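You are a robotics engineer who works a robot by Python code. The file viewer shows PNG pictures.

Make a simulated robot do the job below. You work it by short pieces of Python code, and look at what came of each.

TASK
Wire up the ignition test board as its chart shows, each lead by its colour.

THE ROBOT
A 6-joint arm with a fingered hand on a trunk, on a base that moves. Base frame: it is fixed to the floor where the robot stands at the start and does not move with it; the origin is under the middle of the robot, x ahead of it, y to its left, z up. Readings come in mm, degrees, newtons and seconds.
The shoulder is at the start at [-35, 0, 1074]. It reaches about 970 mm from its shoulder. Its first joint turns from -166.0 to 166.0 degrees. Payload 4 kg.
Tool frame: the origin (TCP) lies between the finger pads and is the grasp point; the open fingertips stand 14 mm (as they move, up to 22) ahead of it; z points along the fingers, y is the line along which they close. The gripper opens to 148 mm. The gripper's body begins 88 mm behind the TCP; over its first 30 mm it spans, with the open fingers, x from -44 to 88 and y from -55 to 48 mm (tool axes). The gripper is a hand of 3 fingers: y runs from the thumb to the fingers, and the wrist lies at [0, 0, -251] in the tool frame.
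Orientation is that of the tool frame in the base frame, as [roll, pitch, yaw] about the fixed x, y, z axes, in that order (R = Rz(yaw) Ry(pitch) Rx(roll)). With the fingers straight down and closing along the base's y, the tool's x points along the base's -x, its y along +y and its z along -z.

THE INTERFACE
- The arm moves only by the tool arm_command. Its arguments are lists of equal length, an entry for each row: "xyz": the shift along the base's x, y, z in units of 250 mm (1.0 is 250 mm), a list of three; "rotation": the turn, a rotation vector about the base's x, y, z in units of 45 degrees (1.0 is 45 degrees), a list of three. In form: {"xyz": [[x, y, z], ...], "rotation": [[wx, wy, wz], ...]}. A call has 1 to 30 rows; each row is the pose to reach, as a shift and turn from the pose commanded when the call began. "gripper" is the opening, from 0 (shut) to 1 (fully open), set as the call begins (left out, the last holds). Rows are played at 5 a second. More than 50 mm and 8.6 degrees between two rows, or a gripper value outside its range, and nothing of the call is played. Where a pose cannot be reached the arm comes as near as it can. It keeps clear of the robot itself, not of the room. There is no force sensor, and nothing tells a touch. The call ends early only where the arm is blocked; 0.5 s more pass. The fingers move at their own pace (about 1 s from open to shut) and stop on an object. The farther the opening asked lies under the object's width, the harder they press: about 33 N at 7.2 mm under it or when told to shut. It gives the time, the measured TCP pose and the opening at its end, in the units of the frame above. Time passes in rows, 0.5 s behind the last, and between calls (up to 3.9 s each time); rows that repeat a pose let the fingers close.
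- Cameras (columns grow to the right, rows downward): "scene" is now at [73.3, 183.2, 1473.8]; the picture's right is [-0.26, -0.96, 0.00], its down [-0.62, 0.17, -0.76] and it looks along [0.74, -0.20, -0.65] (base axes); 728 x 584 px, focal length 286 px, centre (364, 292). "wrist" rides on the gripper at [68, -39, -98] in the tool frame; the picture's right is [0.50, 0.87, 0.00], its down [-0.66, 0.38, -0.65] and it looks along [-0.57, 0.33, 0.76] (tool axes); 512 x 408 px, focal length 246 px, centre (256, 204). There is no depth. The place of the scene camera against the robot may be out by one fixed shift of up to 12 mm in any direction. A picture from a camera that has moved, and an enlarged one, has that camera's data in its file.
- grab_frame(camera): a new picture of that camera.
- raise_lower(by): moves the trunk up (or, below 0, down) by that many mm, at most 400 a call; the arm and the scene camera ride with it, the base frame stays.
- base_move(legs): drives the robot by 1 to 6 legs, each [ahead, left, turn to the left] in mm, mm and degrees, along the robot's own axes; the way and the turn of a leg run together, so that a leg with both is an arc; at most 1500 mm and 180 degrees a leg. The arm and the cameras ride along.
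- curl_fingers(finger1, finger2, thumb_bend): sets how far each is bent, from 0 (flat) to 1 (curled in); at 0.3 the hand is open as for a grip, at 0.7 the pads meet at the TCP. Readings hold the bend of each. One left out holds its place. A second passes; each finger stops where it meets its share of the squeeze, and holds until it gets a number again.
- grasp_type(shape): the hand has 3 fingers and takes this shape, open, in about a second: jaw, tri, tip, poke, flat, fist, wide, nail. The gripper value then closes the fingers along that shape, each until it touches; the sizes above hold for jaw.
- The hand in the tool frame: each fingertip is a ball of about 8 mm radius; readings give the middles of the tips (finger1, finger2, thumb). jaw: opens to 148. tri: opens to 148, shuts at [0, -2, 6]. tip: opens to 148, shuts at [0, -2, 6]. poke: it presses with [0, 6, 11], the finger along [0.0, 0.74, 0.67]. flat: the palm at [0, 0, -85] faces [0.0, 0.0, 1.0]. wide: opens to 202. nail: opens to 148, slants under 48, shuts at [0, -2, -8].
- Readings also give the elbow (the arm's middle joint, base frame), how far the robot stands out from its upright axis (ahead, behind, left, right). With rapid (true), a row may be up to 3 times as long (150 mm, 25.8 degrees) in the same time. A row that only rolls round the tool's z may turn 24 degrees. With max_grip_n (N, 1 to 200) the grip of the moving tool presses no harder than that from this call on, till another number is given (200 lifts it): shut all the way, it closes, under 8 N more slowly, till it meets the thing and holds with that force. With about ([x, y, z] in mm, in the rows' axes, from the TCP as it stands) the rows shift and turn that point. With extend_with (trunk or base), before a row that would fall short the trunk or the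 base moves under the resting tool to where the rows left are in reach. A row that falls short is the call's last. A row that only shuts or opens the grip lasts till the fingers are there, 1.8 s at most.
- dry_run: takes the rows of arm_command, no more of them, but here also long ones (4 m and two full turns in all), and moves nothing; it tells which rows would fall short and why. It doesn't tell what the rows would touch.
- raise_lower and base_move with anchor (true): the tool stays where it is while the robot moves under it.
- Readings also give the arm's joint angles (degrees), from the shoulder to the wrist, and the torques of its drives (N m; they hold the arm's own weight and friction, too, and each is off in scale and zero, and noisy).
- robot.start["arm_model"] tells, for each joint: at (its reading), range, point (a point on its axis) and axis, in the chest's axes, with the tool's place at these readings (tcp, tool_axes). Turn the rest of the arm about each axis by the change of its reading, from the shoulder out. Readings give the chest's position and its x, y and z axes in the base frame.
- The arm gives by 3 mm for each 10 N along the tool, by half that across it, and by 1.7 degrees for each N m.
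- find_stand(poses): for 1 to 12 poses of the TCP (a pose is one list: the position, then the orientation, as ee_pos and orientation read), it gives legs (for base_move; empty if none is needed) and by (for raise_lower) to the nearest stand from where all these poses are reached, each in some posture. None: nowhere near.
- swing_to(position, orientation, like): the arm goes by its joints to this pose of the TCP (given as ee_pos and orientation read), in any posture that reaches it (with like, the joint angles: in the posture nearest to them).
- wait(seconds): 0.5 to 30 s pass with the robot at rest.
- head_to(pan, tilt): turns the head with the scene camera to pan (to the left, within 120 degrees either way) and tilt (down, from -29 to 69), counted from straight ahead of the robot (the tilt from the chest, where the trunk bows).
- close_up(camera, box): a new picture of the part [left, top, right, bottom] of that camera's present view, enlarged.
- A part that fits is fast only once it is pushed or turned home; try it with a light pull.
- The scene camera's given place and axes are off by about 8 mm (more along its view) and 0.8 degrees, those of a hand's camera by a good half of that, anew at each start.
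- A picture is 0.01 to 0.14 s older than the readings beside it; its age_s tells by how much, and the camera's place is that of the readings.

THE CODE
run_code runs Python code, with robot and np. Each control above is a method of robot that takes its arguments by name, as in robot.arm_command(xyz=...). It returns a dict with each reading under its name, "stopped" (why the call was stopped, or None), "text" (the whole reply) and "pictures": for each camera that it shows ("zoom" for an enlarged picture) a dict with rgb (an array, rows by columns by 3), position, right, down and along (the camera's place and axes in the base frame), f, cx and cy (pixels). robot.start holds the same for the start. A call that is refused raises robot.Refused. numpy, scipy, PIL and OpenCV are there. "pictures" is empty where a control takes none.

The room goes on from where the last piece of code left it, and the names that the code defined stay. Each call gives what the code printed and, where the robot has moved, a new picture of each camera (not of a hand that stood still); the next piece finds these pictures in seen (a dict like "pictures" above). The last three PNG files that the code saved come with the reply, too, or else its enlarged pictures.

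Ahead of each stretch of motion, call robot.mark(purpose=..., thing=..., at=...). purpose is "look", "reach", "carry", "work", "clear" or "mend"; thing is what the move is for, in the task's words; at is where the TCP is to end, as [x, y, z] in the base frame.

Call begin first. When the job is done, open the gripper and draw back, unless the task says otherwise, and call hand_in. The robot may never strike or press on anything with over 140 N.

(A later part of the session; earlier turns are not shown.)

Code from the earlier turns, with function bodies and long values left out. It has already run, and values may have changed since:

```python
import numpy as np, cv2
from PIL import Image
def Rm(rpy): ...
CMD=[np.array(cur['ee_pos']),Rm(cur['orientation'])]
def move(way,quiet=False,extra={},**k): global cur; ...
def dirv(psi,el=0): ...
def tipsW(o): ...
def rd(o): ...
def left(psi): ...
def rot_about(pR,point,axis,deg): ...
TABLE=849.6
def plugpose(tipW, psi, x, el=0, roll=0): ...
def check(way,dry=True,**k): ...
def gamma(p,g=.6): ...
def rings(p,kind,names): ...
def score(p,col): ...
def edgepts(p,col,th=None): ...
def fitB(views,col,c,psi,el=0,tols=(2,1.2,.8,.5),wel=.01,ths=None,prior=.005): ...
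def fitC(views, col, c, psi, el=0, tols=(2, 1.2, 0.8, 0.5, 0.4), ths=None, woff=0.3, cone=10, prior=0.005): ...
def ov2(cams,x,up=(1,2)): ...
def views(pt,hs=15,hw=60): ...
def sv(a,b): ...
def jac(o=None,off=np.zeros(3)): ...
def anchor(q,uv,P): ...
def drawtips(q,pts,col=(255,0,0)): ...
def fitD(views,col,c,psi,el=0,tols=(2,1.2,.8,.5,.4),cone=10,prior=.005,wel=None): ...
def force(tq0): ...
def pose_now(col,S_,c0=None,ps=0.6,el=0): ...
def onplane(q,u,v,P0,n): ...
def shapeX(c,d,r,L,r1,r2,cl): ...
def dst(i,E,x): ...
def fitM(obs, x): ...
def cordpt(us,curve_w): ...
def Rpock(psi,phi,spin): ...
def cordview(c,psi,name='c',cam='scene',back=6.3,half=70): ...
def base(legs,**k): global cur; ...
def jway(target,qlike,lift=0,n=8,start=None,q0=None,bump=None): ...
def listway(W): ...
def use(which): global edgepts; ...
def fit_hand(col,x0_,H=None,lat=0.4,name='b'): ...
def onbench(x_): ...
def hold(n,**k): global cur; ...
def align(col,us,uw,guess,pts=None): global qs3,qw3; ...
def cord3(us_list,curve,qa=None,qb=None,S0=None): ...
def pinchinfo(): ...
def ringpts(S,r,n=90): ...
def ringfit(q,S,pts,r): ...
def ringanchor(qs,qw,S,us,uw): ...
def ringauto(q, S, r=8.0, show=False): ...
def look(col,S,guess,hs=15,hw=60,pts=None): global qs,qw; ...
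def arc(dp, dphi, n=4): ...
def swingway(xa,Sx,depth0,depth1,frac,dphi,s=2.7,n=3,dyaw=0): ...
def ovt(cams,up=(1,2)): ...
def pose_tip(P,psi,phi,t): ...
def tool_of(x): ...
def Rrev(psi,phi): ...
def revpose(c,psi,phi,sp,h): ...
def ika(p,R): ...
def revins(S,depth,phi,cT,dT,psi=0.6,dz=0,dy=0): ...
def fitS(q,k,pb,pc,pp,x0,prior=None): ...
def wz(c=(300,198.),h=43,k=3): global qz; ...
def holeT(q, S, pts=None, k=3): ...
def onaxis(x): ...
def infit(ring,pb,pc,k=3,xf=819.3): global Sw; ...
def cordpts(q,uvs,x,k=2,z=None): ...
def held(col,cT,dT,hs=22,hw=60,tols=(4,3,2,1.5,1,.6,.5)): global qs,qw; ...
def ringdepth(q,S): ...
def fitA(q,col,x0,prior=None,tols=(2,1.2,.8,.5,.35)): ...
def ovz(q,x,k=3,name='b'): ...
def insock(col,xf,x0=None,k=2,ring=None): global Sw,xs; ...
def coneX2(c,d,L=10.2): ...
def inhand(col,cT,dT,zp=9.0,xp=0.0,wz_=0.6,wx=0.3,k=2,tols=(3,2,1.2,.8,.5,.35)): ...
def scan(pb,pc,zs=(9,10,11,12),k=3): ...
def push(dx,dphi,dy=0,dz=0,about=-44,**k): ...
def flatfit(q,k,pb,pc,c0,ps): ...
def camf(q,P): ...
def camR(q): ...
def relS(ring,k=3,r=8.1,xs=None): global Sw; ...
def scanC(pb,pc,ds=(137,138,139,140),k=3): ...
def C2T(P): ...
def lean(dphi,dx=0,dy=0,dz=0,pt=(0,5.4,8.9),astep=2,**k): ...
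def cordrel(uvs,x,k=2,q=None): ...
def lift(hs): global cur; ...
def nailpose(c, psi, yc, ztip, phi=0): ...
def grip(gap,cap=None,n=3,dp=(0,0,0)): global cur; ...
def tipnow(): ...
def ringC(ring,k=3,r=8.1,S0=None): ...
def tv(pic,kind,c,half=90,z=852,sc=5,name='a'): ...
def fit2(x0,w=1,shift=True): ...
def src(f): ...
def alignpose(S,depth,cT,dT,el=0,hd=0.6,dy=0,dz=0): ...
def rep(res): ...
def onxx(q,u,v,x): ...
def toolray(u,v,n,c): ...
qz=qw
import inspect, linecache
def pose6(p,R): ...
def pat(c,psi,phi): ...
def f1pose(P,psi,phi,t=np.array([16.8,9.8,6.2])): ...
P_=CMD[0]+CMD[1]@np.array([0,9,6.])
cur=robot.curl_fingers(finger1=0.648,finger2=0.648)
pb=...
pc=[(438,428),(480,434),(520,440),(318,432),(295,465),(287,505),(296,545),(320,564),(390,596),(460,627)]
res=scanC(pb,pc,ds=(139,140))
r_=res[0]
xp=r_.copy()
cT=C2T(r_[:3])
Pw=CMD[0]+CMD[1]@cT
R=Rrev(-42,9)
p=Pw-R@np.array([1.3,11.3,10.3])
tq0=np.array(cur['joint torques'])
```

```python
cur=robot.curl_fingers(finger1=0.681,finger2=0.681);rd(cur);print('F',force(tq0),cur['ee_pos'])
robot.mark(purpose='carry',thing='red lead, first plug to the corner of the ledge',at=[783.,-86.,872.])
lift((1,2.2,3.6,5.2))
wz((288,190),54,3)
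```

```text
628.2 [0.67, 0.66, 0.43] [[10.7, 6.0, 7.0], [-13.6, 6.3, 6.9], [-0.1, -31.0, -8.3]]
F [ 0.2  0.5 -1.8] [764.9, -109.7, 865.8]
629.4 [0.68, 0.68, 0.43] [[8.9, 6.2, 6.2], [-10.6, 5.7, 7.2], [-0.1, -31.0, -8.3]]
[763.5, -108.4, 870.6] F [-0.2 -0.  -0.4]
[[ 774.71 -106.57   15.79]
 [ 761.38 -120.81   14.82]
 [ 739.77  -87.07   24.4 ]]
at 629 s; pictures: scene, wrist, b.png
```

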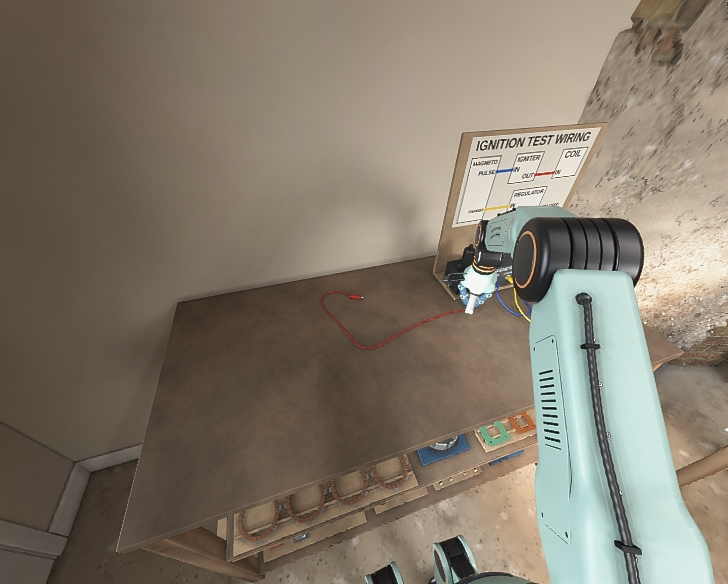

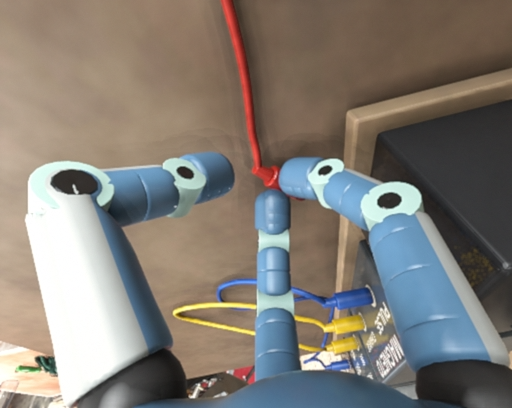

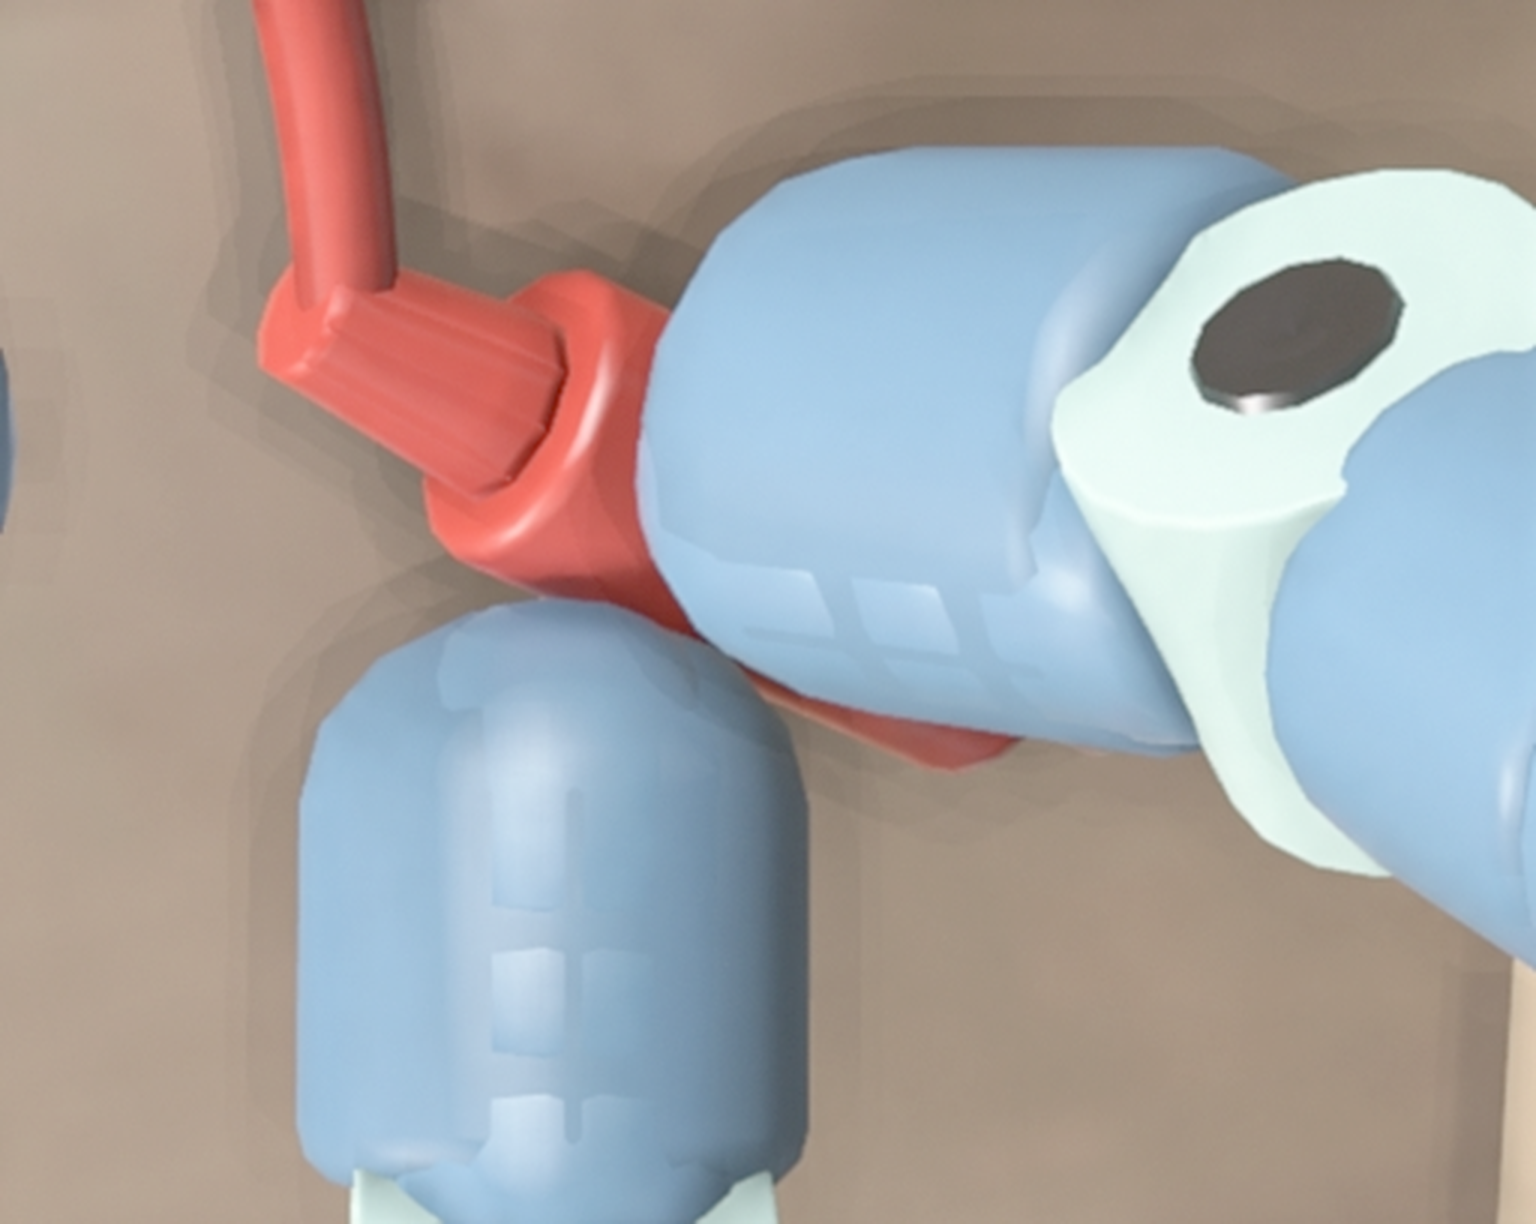

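```python
print('thumb DIP',toolray(185,172,[1,0,0],9),'PIP',toolray(75,181,[1,0,0],10))
for uv in [(228,157),(212,152),(196,154),(182,159),(165,163),(120,167),(80,161),(45,168)]: print(uv,toolray(*uv,[1,0,0],3).round(1))
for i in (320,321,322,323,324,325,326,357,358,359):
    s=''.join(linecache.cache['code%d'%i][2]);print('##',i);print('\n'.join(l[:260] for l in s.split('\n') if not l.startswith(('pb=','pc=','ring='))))
```

```text
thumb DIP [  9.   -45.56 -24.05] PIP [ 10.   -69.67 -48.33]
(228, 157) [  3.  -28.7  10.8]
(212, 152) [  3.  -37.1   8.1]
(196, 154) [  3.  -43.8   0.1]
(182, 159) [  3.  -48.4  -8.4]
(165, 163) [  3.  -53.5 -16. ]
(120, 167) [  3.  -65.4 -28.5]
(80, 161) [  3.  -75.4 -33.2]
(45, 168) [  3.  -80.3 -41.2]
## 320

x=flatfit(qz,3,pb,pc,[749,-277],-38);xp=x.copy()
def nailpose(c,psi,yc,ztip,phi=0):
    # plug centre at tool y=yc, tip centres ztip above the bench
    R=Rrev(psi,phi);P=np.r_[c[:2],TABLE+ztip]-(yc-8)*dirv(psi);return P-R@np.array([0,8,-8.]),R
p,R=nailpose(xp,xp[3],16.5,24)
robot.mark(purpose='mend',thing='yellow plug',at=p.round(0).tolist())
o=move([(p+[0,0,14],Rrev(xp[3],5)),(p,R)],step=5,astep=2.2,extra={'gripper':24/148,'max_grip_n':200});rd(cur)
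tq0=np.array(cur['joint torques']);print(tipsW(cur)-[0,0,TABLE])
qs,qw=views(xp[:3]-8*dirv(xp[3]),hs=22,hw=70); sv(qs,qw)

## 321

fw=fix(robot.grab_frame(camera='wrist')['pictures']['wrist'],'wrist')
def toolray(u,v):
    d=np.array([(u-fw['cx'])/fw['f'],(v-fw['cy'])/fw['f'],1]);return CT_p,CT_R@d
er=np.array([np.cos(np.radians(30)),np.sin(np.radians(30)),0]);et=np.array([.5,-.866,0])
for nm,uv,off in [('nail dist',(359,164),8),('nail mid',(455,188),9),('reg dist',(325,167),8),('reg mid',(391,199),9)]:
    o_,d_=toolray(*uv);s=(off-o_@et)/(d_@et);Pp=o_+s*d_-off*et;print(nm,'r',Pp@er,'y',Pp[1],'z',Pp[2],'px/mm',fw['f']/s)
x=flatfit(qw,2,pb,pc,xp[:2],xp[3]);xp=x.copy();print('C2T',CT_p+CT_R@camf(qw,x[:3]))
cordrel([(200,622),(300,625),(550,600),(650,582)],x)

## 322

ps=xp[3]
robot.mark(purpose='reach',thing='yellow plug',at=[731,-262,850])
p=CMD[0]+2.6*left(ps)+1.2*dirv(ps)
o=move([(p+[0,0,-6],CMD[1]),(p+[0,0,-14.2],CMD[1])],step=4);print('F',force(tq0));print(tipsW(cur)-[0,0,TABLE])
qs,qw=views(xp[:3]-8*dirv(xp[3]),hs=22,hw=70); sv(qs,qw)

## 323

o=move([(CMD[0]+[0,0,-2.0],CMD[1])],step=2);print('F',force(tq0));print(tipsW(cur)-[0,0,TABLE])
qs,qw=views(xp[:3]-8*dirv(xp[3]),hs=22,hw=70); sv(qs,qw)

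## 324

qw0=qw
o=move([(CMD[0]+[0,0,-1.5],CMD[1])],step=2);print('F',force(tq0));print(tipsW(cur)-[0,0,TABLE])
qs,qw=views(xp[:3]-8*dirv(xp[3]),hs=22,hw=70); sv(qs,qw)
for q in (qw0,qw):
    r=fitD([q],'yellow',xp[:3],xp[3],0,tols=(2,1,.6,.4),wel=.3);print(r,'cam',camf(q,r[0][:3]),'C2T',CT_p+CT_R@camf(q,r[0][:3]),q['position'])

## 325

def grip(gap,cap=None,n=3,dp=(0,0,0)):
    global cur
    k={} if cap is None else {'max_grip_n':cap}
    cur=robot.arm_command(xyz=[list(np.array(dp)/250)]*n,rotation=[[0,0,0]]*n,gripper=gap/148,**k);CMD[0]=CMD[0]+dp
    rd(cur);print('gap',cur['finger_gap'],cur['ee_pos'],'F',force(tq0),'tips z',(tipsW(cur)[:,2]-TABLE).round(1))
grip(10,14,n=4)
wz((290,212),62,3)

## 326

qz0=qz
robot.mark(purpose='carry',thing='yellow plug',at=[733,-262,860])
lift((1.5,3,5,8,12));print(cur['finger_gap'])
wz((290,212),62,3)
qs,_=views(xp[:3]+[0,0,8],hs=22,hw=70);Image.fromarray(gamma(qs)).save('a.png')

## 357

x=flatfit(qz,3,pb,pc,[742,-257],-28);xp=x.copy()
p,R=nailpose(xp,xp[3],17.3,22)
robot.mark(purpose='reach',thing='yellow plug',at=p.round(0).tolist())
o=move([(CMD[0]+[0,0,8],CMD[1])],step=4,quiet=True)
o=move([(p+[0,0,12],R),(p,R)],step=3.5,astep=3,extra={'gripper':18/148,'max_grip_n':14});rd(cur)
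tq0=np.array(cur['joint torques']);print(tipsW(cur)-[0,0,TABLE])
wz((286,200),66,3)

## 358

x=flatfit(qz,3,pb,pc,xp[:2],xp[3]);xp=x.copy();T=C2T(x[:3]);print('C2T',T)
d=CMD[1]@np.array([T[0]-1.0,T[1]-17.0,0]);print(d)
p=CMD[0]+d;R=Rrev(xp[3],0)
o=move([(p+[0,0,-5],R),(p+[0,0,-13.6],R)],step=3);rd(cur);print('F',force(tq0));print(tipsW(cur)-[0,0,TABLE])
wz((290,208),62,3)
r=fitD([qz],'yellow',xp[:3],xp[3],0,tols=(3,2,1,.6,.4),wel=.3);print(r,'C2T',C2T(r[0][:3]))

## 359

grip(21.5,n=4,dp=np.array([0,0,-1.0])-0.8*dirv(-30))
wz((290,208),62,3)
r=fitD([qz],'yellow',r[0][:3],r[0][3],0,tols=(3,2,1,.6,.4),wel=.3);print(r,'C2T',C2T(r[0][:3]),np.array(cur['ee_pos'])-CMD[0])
at 629 s; pictures: none, as the robot has not moved
```

```python
def thumbpose(c,psi,L,hth,back=25.0,th=np.array([0,-15,-8.3])):
    # thumb tip centre `back` behind the flat plug's centre, hth above the bench
    R=Rrev(psi,L);P=np.r_[c[:2],TABLE+hth]-back*dirv(psi);return P-R@th,R
rB=np.array([771.5,-116.5,857.,-42.5,0])
p,R=thumbpose(rB,-42.5,29,30);p=p+[2.7,1.9,0.5]
robot.mark(purpose='mend',thing='red lead, first plug: tip it up with the thumb and grip it at its axis',at=[float(a) for a in p-[0,0,17]])
o=move([(CMD[0]+[0,0,9],Rrev(-42,14)),(p,R)],step=5,astep=4.5,extra={'gripper':14/148,'max_grip_n':40});rd(cur)
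cur=robot.curl_fingers(finger1=0.638,finger2=0.638);rd(cur);print(tipsW(cur)-[0,0,TABLE])
tq0=np.array(cur['joint torques'])
wz((276,176),66,3)
qs,_=views(np.array([760,-108,866.]),hs=22);Image.fromarray(gamma(qs)).resize((1092,876),Image.LANCZOS).save('a.png')
```

```text
t 631.1 pos [765.2, -110.9, 880.5] err [-3.21 -1.61  0.39] aerr [-0.29  0.13  0.  ] 
 q [25.0, 35.5, 0.0, 90.2, -16.6, 18.6, 33.5] tips [[12.0, 6.4, -8.9], [-11.7, 6.9, -7.8], [0.9, -14.9, -8.5]] [0.72, 0.72, 0.59] base [200.5, 203.5, 0.4] chest [134.4, 203.9, 1078.3]
631.1 [0.72, 0.72, 0.59] [[12.0, 6.4, -8.9], [-11.7, 6.9, -7.8], [0.9, -14.9, -8.5]]
632.4 [0.63, 0.63, 0.58] [[17.8, 10.1, 6.0], [-18.3, 10.6, 6.7], [0.2, -14.5, -8.2]]
[[ 785.89 -106.05   30.19]
 [ 762.03 -133.15   29.94]
 [ 753.07  -99.78   30.74]]
at 632 s; pictures: scene, wrist, b.png, a.png
```

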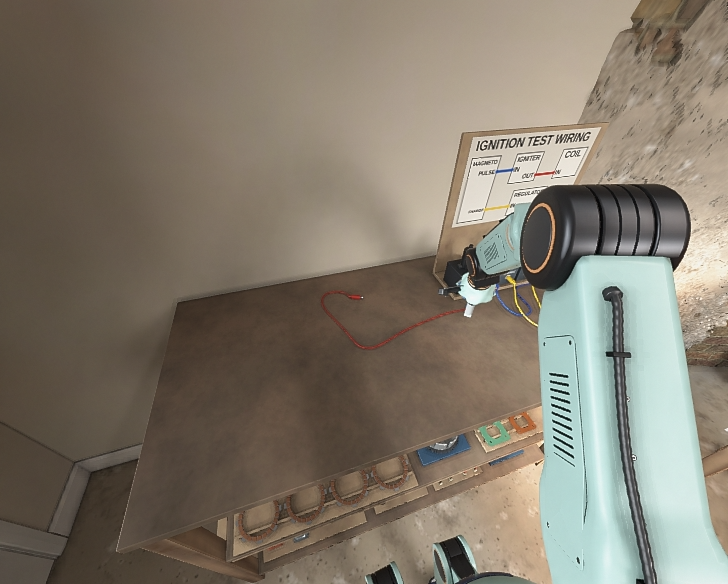

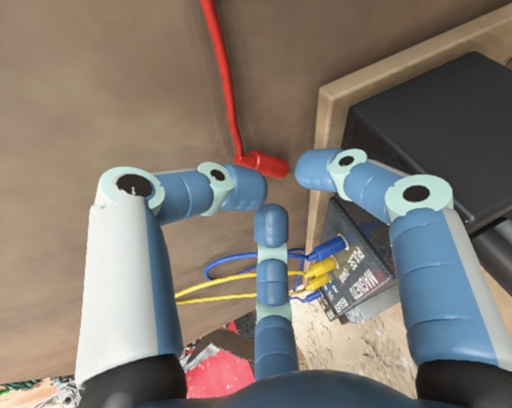

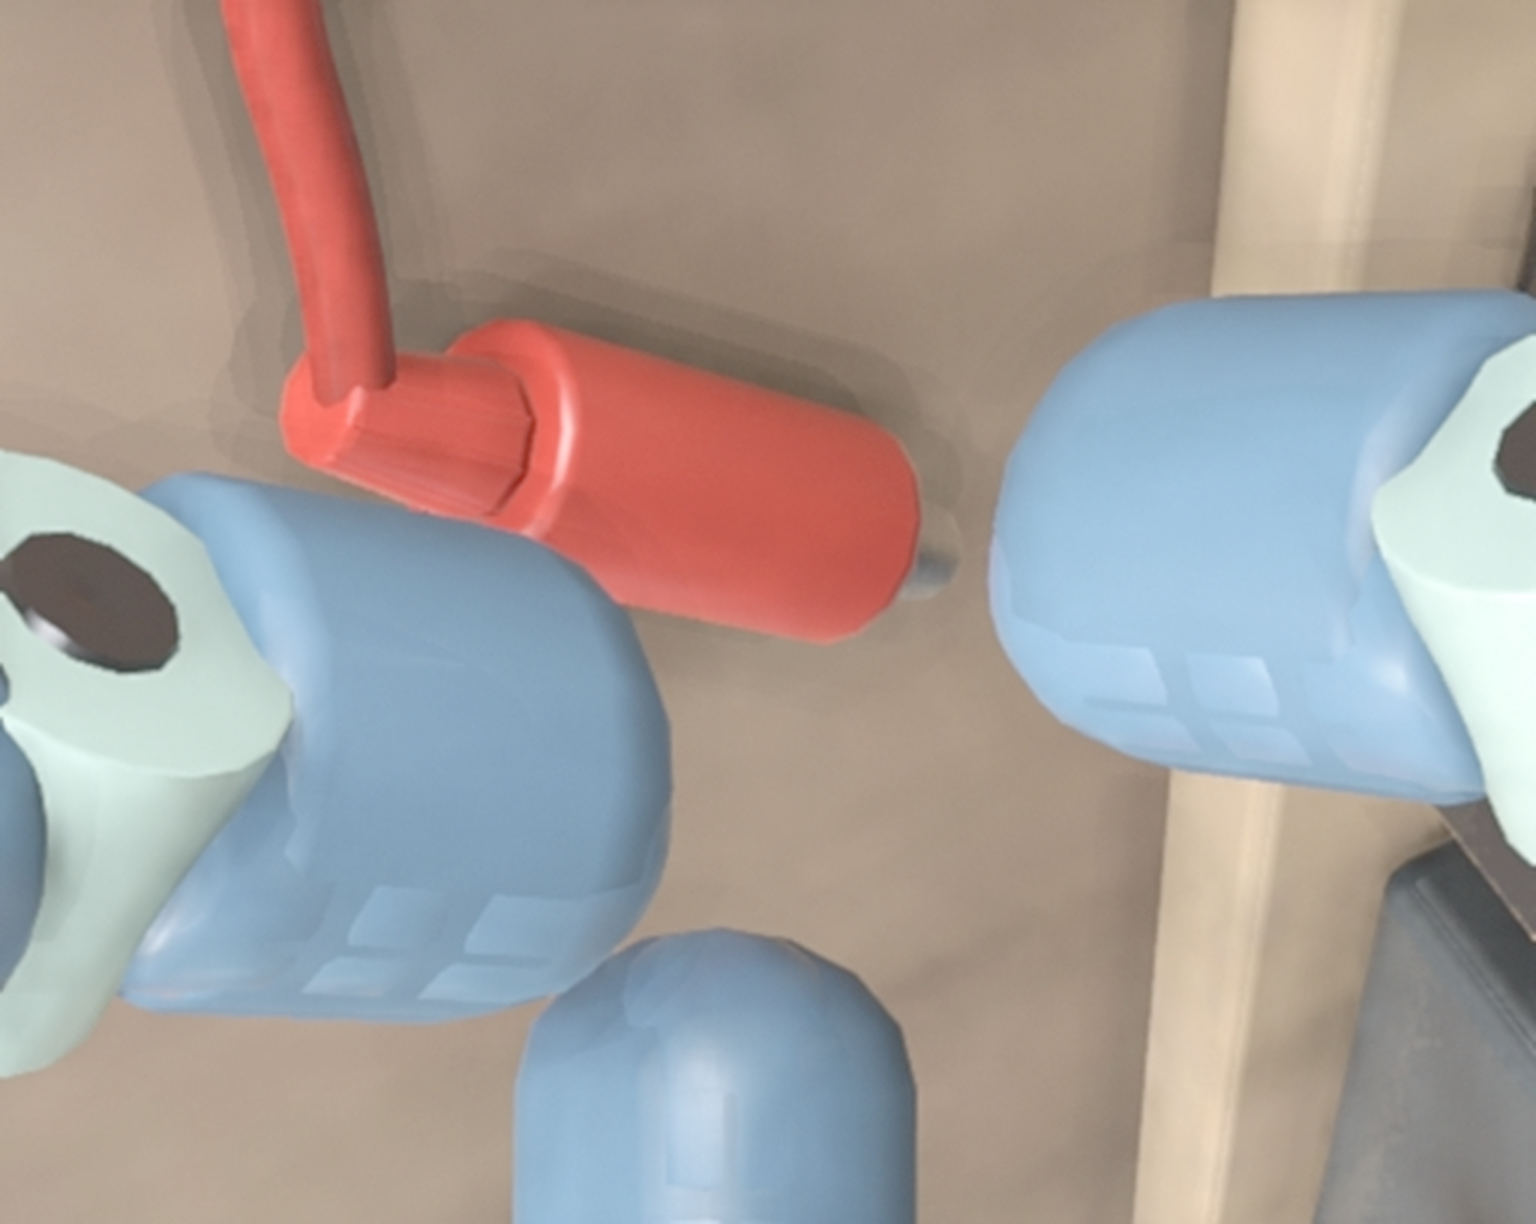

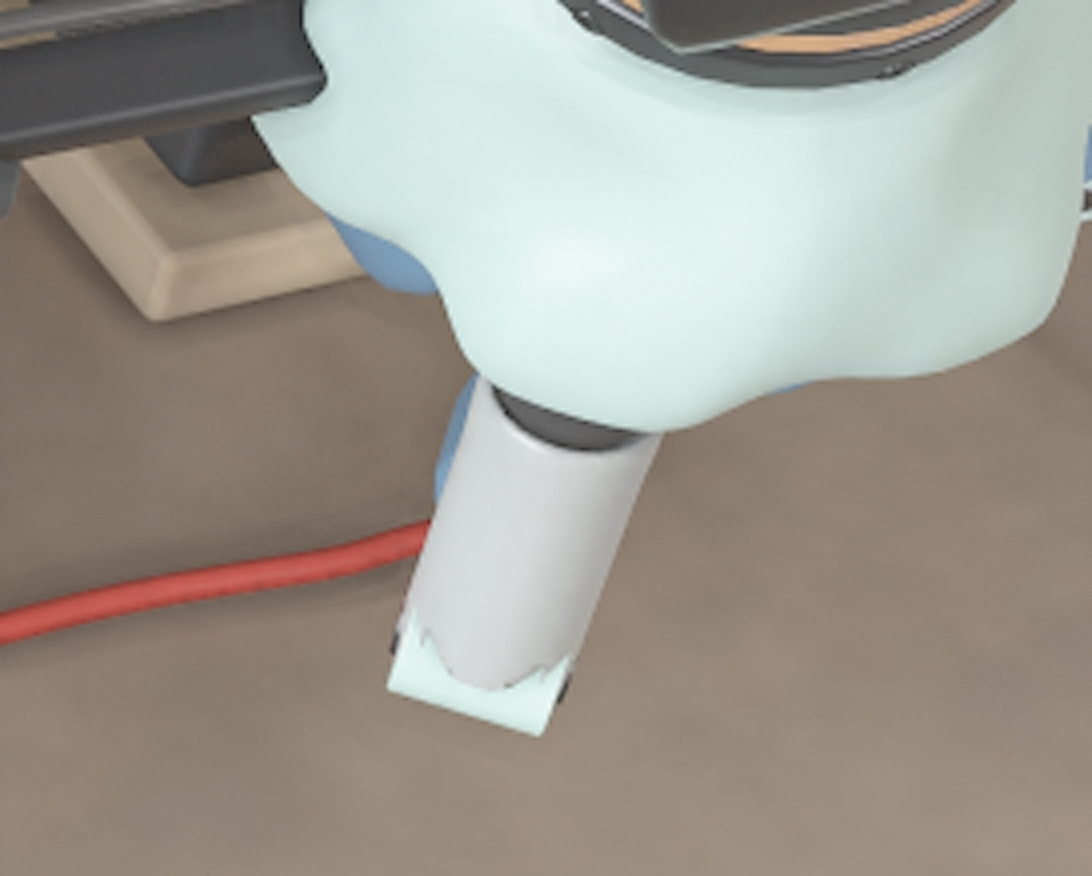

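```python
pb=[(447,350),(470,330),(505,320),(540,324),(620,349),(720,378),(820,407),(880,427),(908,460),(920,510),(912,565),(888,610),(855,635),(820,642),(740,627),(640,609)]
pc=[(405,353),(438,353),(305,356),(285,385),(281,420),(292,455),(315,468),(360,488),(400,505)]
x0=rB.copy();res=scanC(pb,pc,ds=(149,151,153));rep(res)
print('thumb DIP',toolray(218,176,[1,0,0],9.5),'PIP',toolray(132,186,[1,0,0],11))
R_=Rm(cur['orientation']);e=np.array(cur['ee_pos'])
for t in (toolray(218,176,[1,0,0],9.5),toolray(132,186,[1,0,0],11)): print((e+R_@(t*[0,1,1]))-[0,0,TABLE])
r_=res[0];T=tipsW(cur);d=dirv(r_[3]);l=left(r_[3])
print('tips along/left/up from plug centre',[((t-r_[:3])@np.array([d,l,[0,0,1]]).T).round(1).tolist() for t in T])
```

```text
None [-46.61  -1.01] 0.079 cam [  6.84 -22.44 144.06] tool [ 2.12 -3.76 24.3 ] cone end [  3.79 -23.78  12.69] tip-S [ 786.89 -131.99  856.94]
149 [-44.46   2.25] 0.155 cam [  7.12 -23.23 148.9 ] tool [ 0.05 -2.25 28.49] cone end [  0.86 -22.94  18.03] tip-S [ 788.55 -135.2   855.27]
151 [-43.53   3.68] 0.205 cam [  7.22 -23.55 150.86] tool [-0.79 -1.64 30.19] cone end [ -0.36 -22.59  20.24] tip-S [ 789.21 -136.46  854.64]
153 [-42.47   5.23] 0.257 cam [  7.33 -23.87 152.82] tool [-1.63 -1.03 31.89] cone end [ -1.63 -22.25  22.51] tip-S [ 789.88 -137.67  854.05]
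[ 771.64 -115.86  857.33] yaw -4.8 pitch down 30.0
[ 772.71 -119.66  854.4 ] yaw -2.2 pitch down 26.8
[ 773.14 -121.2   853.22] yaw -1.2 pitch down 25.4
[ 773.57 -122.74  852.03] yaw -0.0 pitch down 23.8
thumb DIP [  9.5  -33.38 -18.09] PIP [ 11.   -57.59 -43.28]
[737.25 -85.5   30.24]
[712.7  -62.88  40.54]
tips along/left/up from plug centre [[2.7, 17.1, 22.5], [6.0, -18.9, 22.2], [-24.4, -2.4, 23.0]]
at 632 s; pictures: none, as the robot has not moved
```

```python
r_=res[0]*.85+res[1]*.15;xp=r_.copy();cT=C2T(r_[:3]);Pw=CMD[0]+CMD[1]@cT;ps=-45.7
R=Rrev(ps,28.5);th=np.array([1.4,-14.6,-8.3])
def thp(h): return Pw-24.5*dirv(ps)+[0,0,h-6.1]-R@th
print(thp(13.8),CMD[0])
o=move([(thp(20),R),(thp(17),R)],step=3.5,astep=3,quiet=True);tq0=np.array(cur['joint torques']);print(tipsW(cur)[:,2]-TABLE)
o=move([(thp(14.0),R)],step=1.1);print('F',force(tq0),tipsW(cur)[:,2]-TABLE);rd(cur)
wz((280,194),54,3)
```

```text
[ 769.88 -109.5   863.97] [ 768.41 -109.29  880.11]
[18.97 18.02 18.47]
t 634.9 pos [767.3, -113.0, 864.0] err [-2.58 -3.5  -0.17] aerr [ 0.21  0.07 -0.1 ] 
 q [24.5, 37.7, 0.0, 88.8, -19.9, 19.4, 40.0] tips [[18.9, 10.8, 5.8], [-18.3, 10.6, 6.7], [0.2, -13.3, -9.1]] [0.63, 0.63, 0.57] base [200.5, 203.5, 0.4] chest [134.4, 203.8, 1078.3]
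F [ 0.6 -0.9 -1.2] [14.45 13.49 16.11]
634.9 [0.63, 0.63, 0.57] [[18.9, 10.8, 5.8], [-18.3, 10.6, 6.7], [0.2, -13.3, -9.1]]
at 635 s; pictures: scene, wrist, b.png
```

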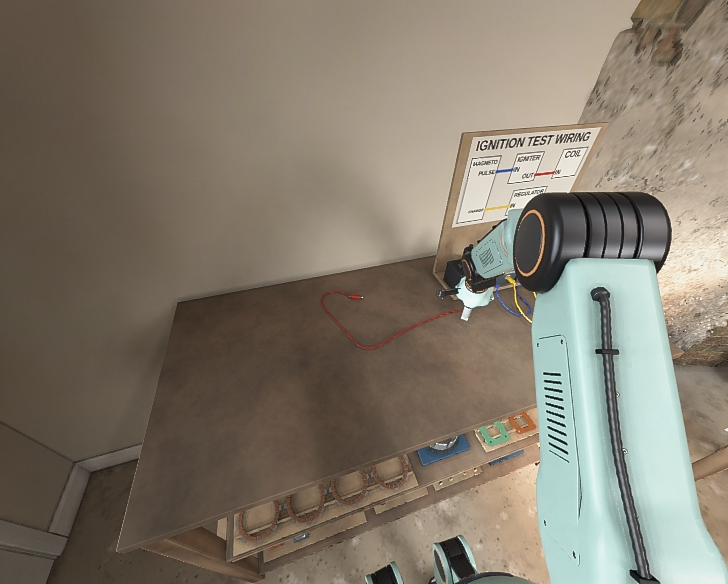

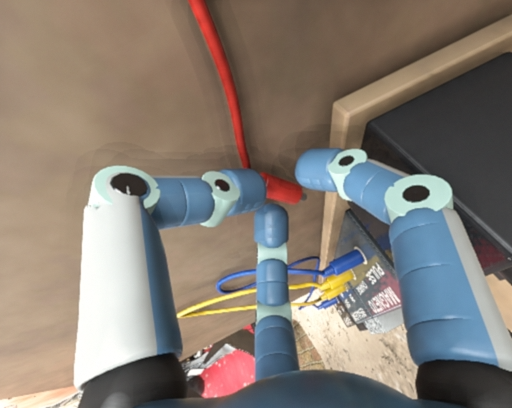

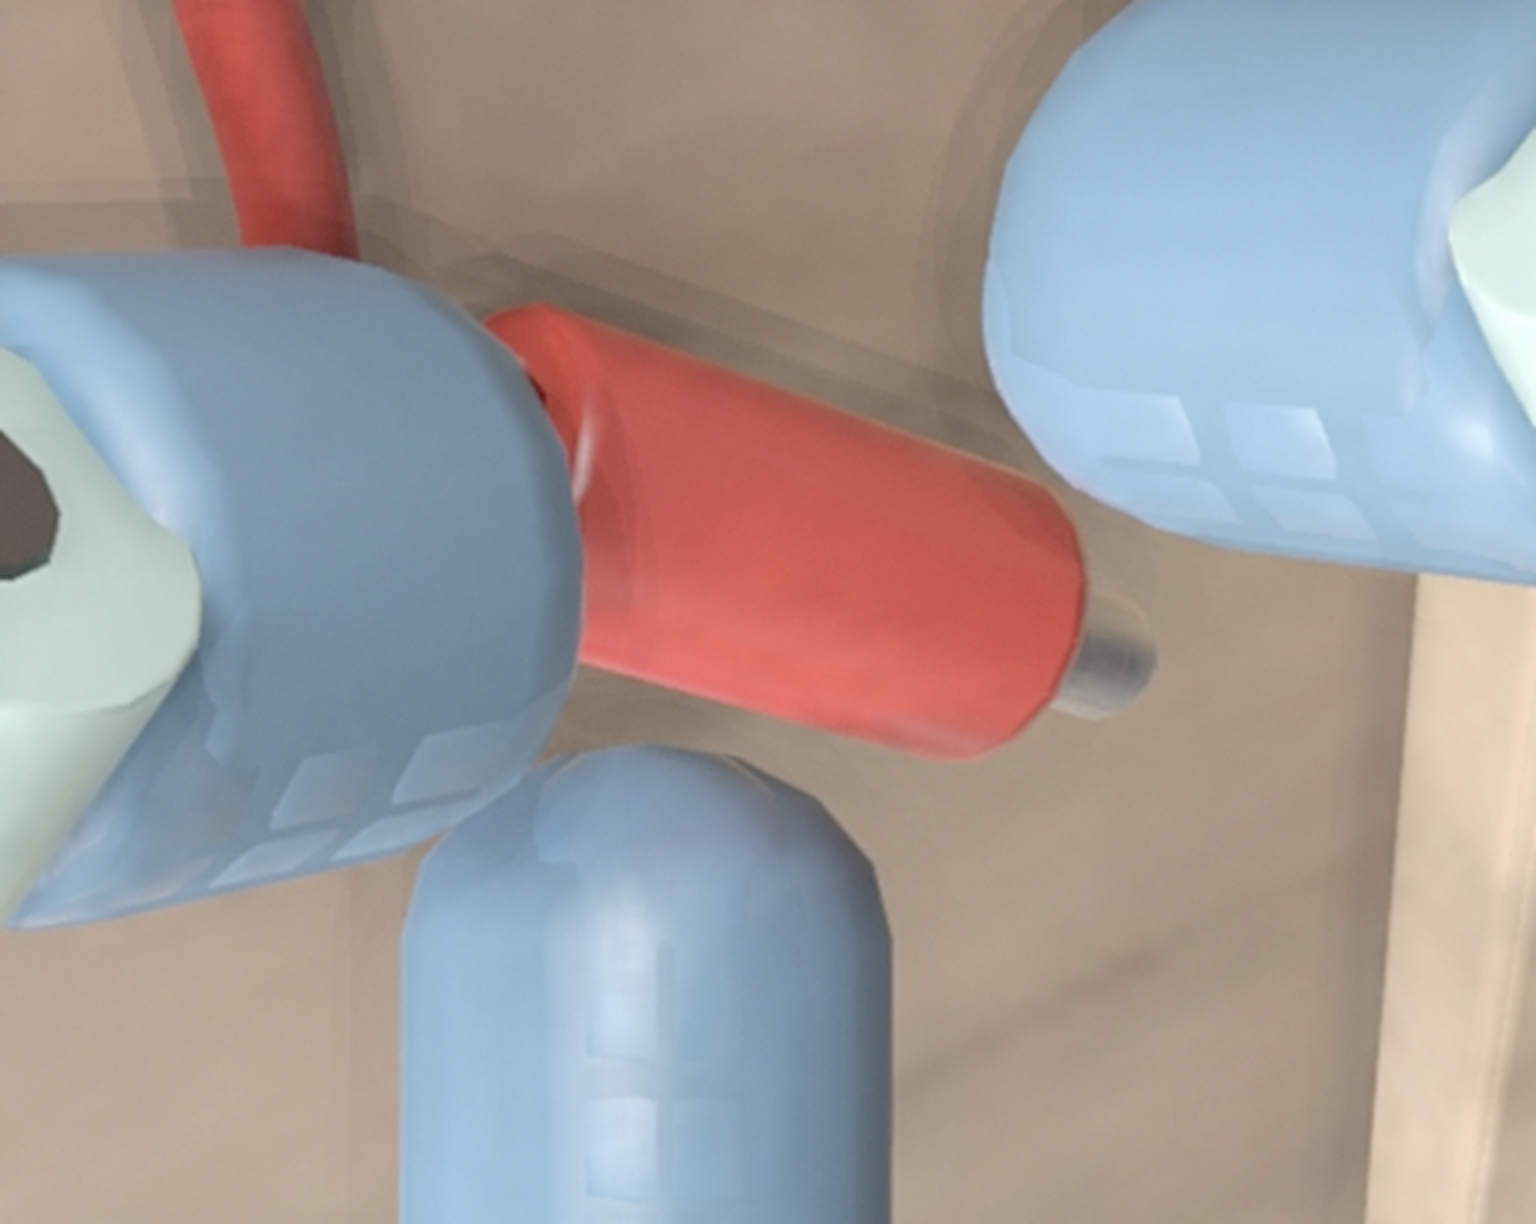

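```python
pb=[(488,320),(510,309),(545,304),(600,325),(700,361),(820,403),(940,446),(1020,475),(1055,495),(1078,540),(1085,590),(1076,645),(1052,700),(1015,742),(975,759),(930,756),(850,733),(730,701),(600,667)]
pp=[(1095,587),(1130,598),(1152,630),(1155,670),(1135,702),(1095,719),(1060,711)]
x0=np.r_[xp[:2],860,-46,12]
res=[]
for zz in (None,134,135,136,137,138):
    x,fu=fitS(qz,3,pb,[],pp if zz is None else [],x0,prior=None if zz is None else (lambda x:[camf(qz,x[:3])[2]-zz]));res.append(x);d=dirv(x[3],x[4])
    print(zz,x.round(1),np.sqrt((fu**2).mean()).round(3),'cam',camf(qz,x[:3]),'tool',C2T(x[:3]),'rear rim low',((x[:3]-13*d)[2]-6.1*np.cos(np.radians(x[4]))).round(1))
x,fu=fitS(qz,3,pb,[],[],x0);print(x,camf(qz,x[:3]),C2T(x[:3]))
rep(res);print(tipsW(cur))
```

```text
None [ 772.1 -116.5  859.5  -47.7   11.5] 0.25 cam [ 12.39  -8.14 135.87] tool [0.22 3.89 8.8 ] rear rim low 850.9
134 [ 771.9 -115.   860.5  -49.5    8.7] 0.099 cam [ 12.28  -7.99 134.04] tool [1.09 3.26 7.32] rear rim low 852.5
135 [ 772.  -115.8  859.9  -48.9    9.7] 0.078 cam [ 12.37  -8.07 135.03] tool [0.63 3.63 8.11] rear rim low 851.7
136 [ 772.2 -116.6  859.4  -48.4   10.7] 0.063 cam [ 12.47  -8.14 136.01] tool [0.18 4.01 8.91] rear rim low 851.0
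137 [ 772.3 -117.4  858.9  -47.8   11.8] 0.059 cam [ 12.56  -8.22 137.  ] tool [-0.28  4.37  9.71] rear rim low 850.2
138 [ 772.5 -118.3  858.4  -47.1   12.9] 0.068 cam [ 12.64  -8.29 137.98] tool [-0.74  4.74 10.5 ] rear rim low 849.5
[ 772.33 -117.33  858.95  -47.84   11.68] [ 12.54  -8.2  136.86] [-0.22  4.32  9.6 ]
[ 772.11 -116.48  859.45] yaw -2.0 pitch down 16.8
[ 771.86 -114.97  860.45] yaw -4.0 pitch down 19.6
[ 772.02 -115.8   859.93] yaw -3.4 pitch down 18.6
[ 772.19 -116.62  859.41] yaw -2.8 pitch down 17.6
[ 772.35 -117.45  858.88] yaw -2.1 pitch down 16.5
[ 772.51 -118.27  858.35] yaw -1.5 pitch down 15.4
[[ 789.4  -108.61  864.05]
 [ 762.9  -134.73  863.09]
 [ 756.27 -101.37  865.71]]
at 635 s; pictures: none, as the robot has not moved
```

```python
import linecache
print(CMD[0],cur['ee_pos'],cur['orientation']);rd(cur);print(thp(14.0),ps,Pw)
wz((280,194),54,3)
qs,_=views(np.array([765,-112,866.]),hs=22);Image.fromarray(gamma(qs)).resize((1092,876),Image.LANCZOS).save('a.png')
```

```text
[ 769.88 -109.5   864.17] [767.3, -113.0, 864.0] [151.7, -0.1, 44.2]
634.9 [0.63, 0.63, 0.57] [[18.9, 10.8, 5.8], [-18.3, 10.6, 6.7], [0.2, -13.3, -9.1]]
[ 769.88 -109.5   864.17] -45.7 [ 776.26 -114.04  856.6 ]
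at 635 s; pictures: b.png, a.png
```

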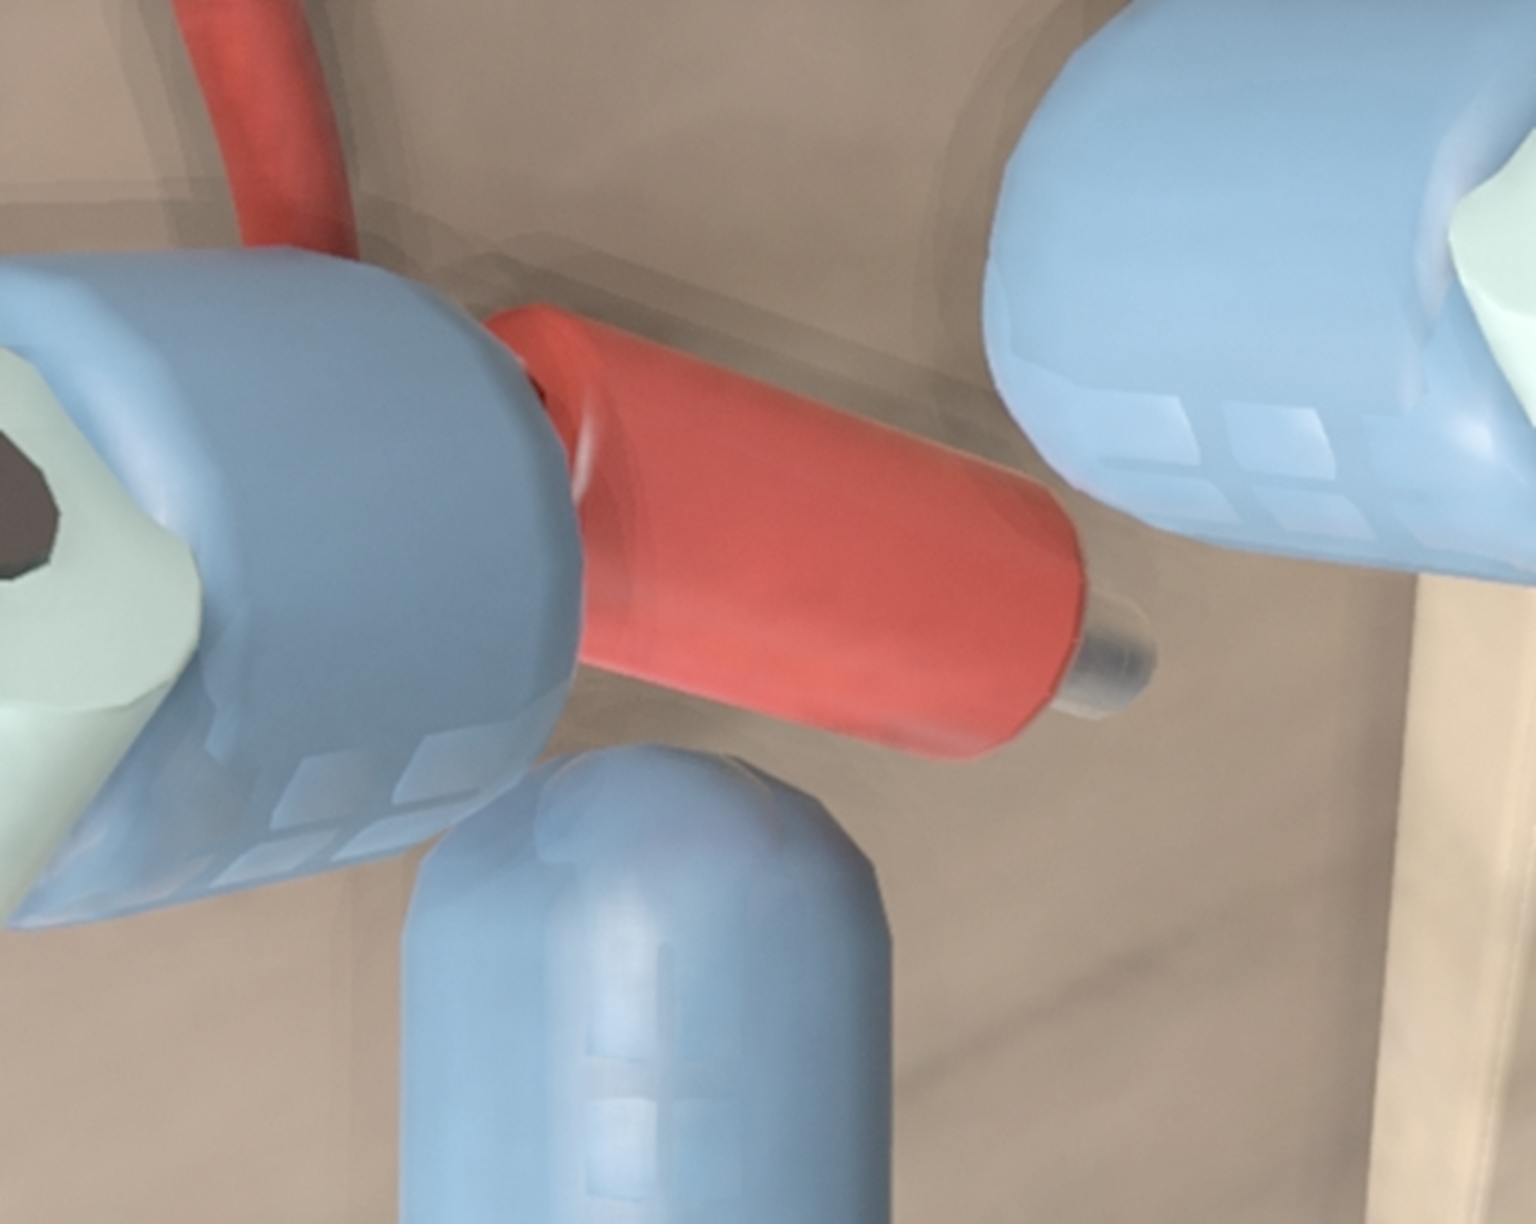

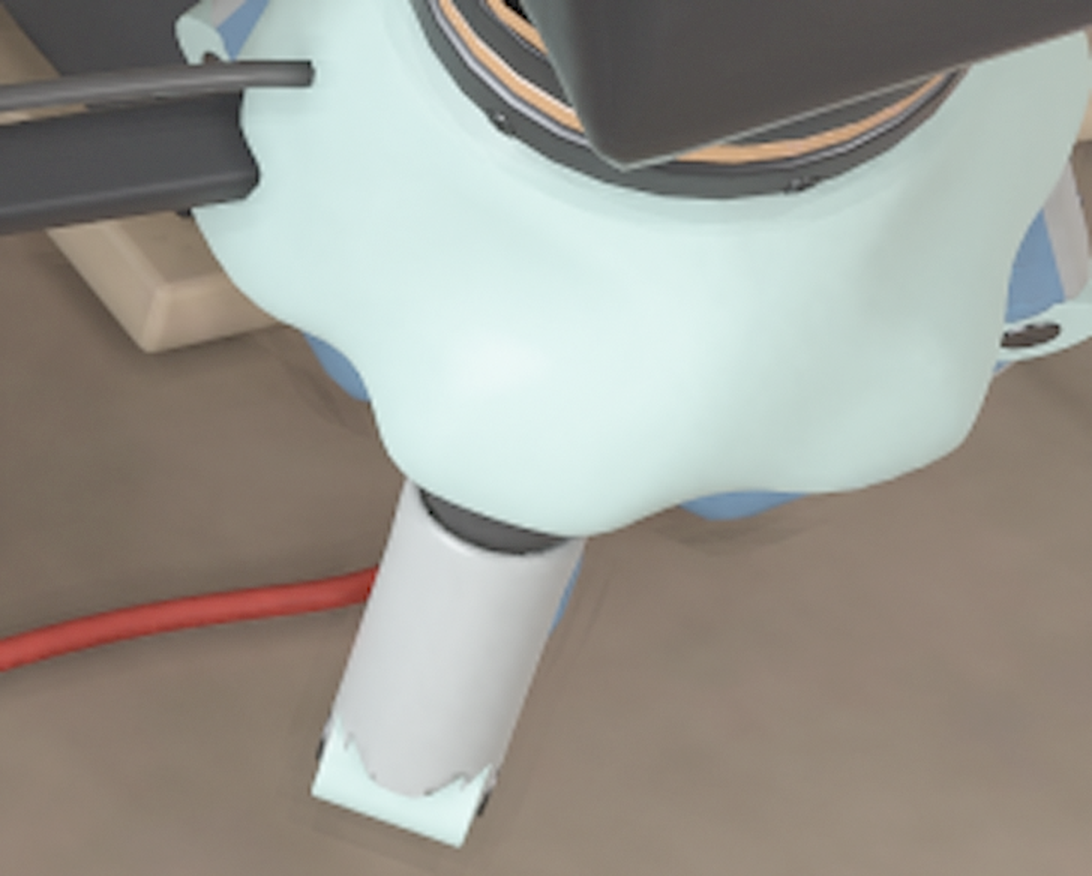

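```python
R=Rrev(ps,28.5)
p=thp(12.4)-0.6*R[:,0]
o=move([(p,R)],step=0.9);print('F',force(tq0),tipsW(cur)[:,2]-TABLE);rd(cur)
wz((280,194),54,3)
```

```text
t 635.6 pos [766.1, -111.6, 864.1] err [-3.35 -1.68  1.53] aerr [ 0.21  0.07 -0.1 ] 
 q [24.5, 37.8, 0.0, 88.8, -20.0, 19.3, 40.2] tips [[18.9, 10.8, 5.8], [-18.3, 10.6, 6.7], [0.2, -13.3, -9.1]] [0.63, 0.63, 0.57] base [200.5, 203.5, 0.4] chest [134.4, 203.9, 1078.3]
F [ 0.9 -0.4 -2.1] [14.55 13.59 16.21]
635.6 [0.63, 0.63, 0.57] [[18.9, 10.8, 5.8], [-18.3, 10.6, 6.7], [0.2, -13.3, -9.1]]
at 636 s; pictures: scene, wrist, b.png
```

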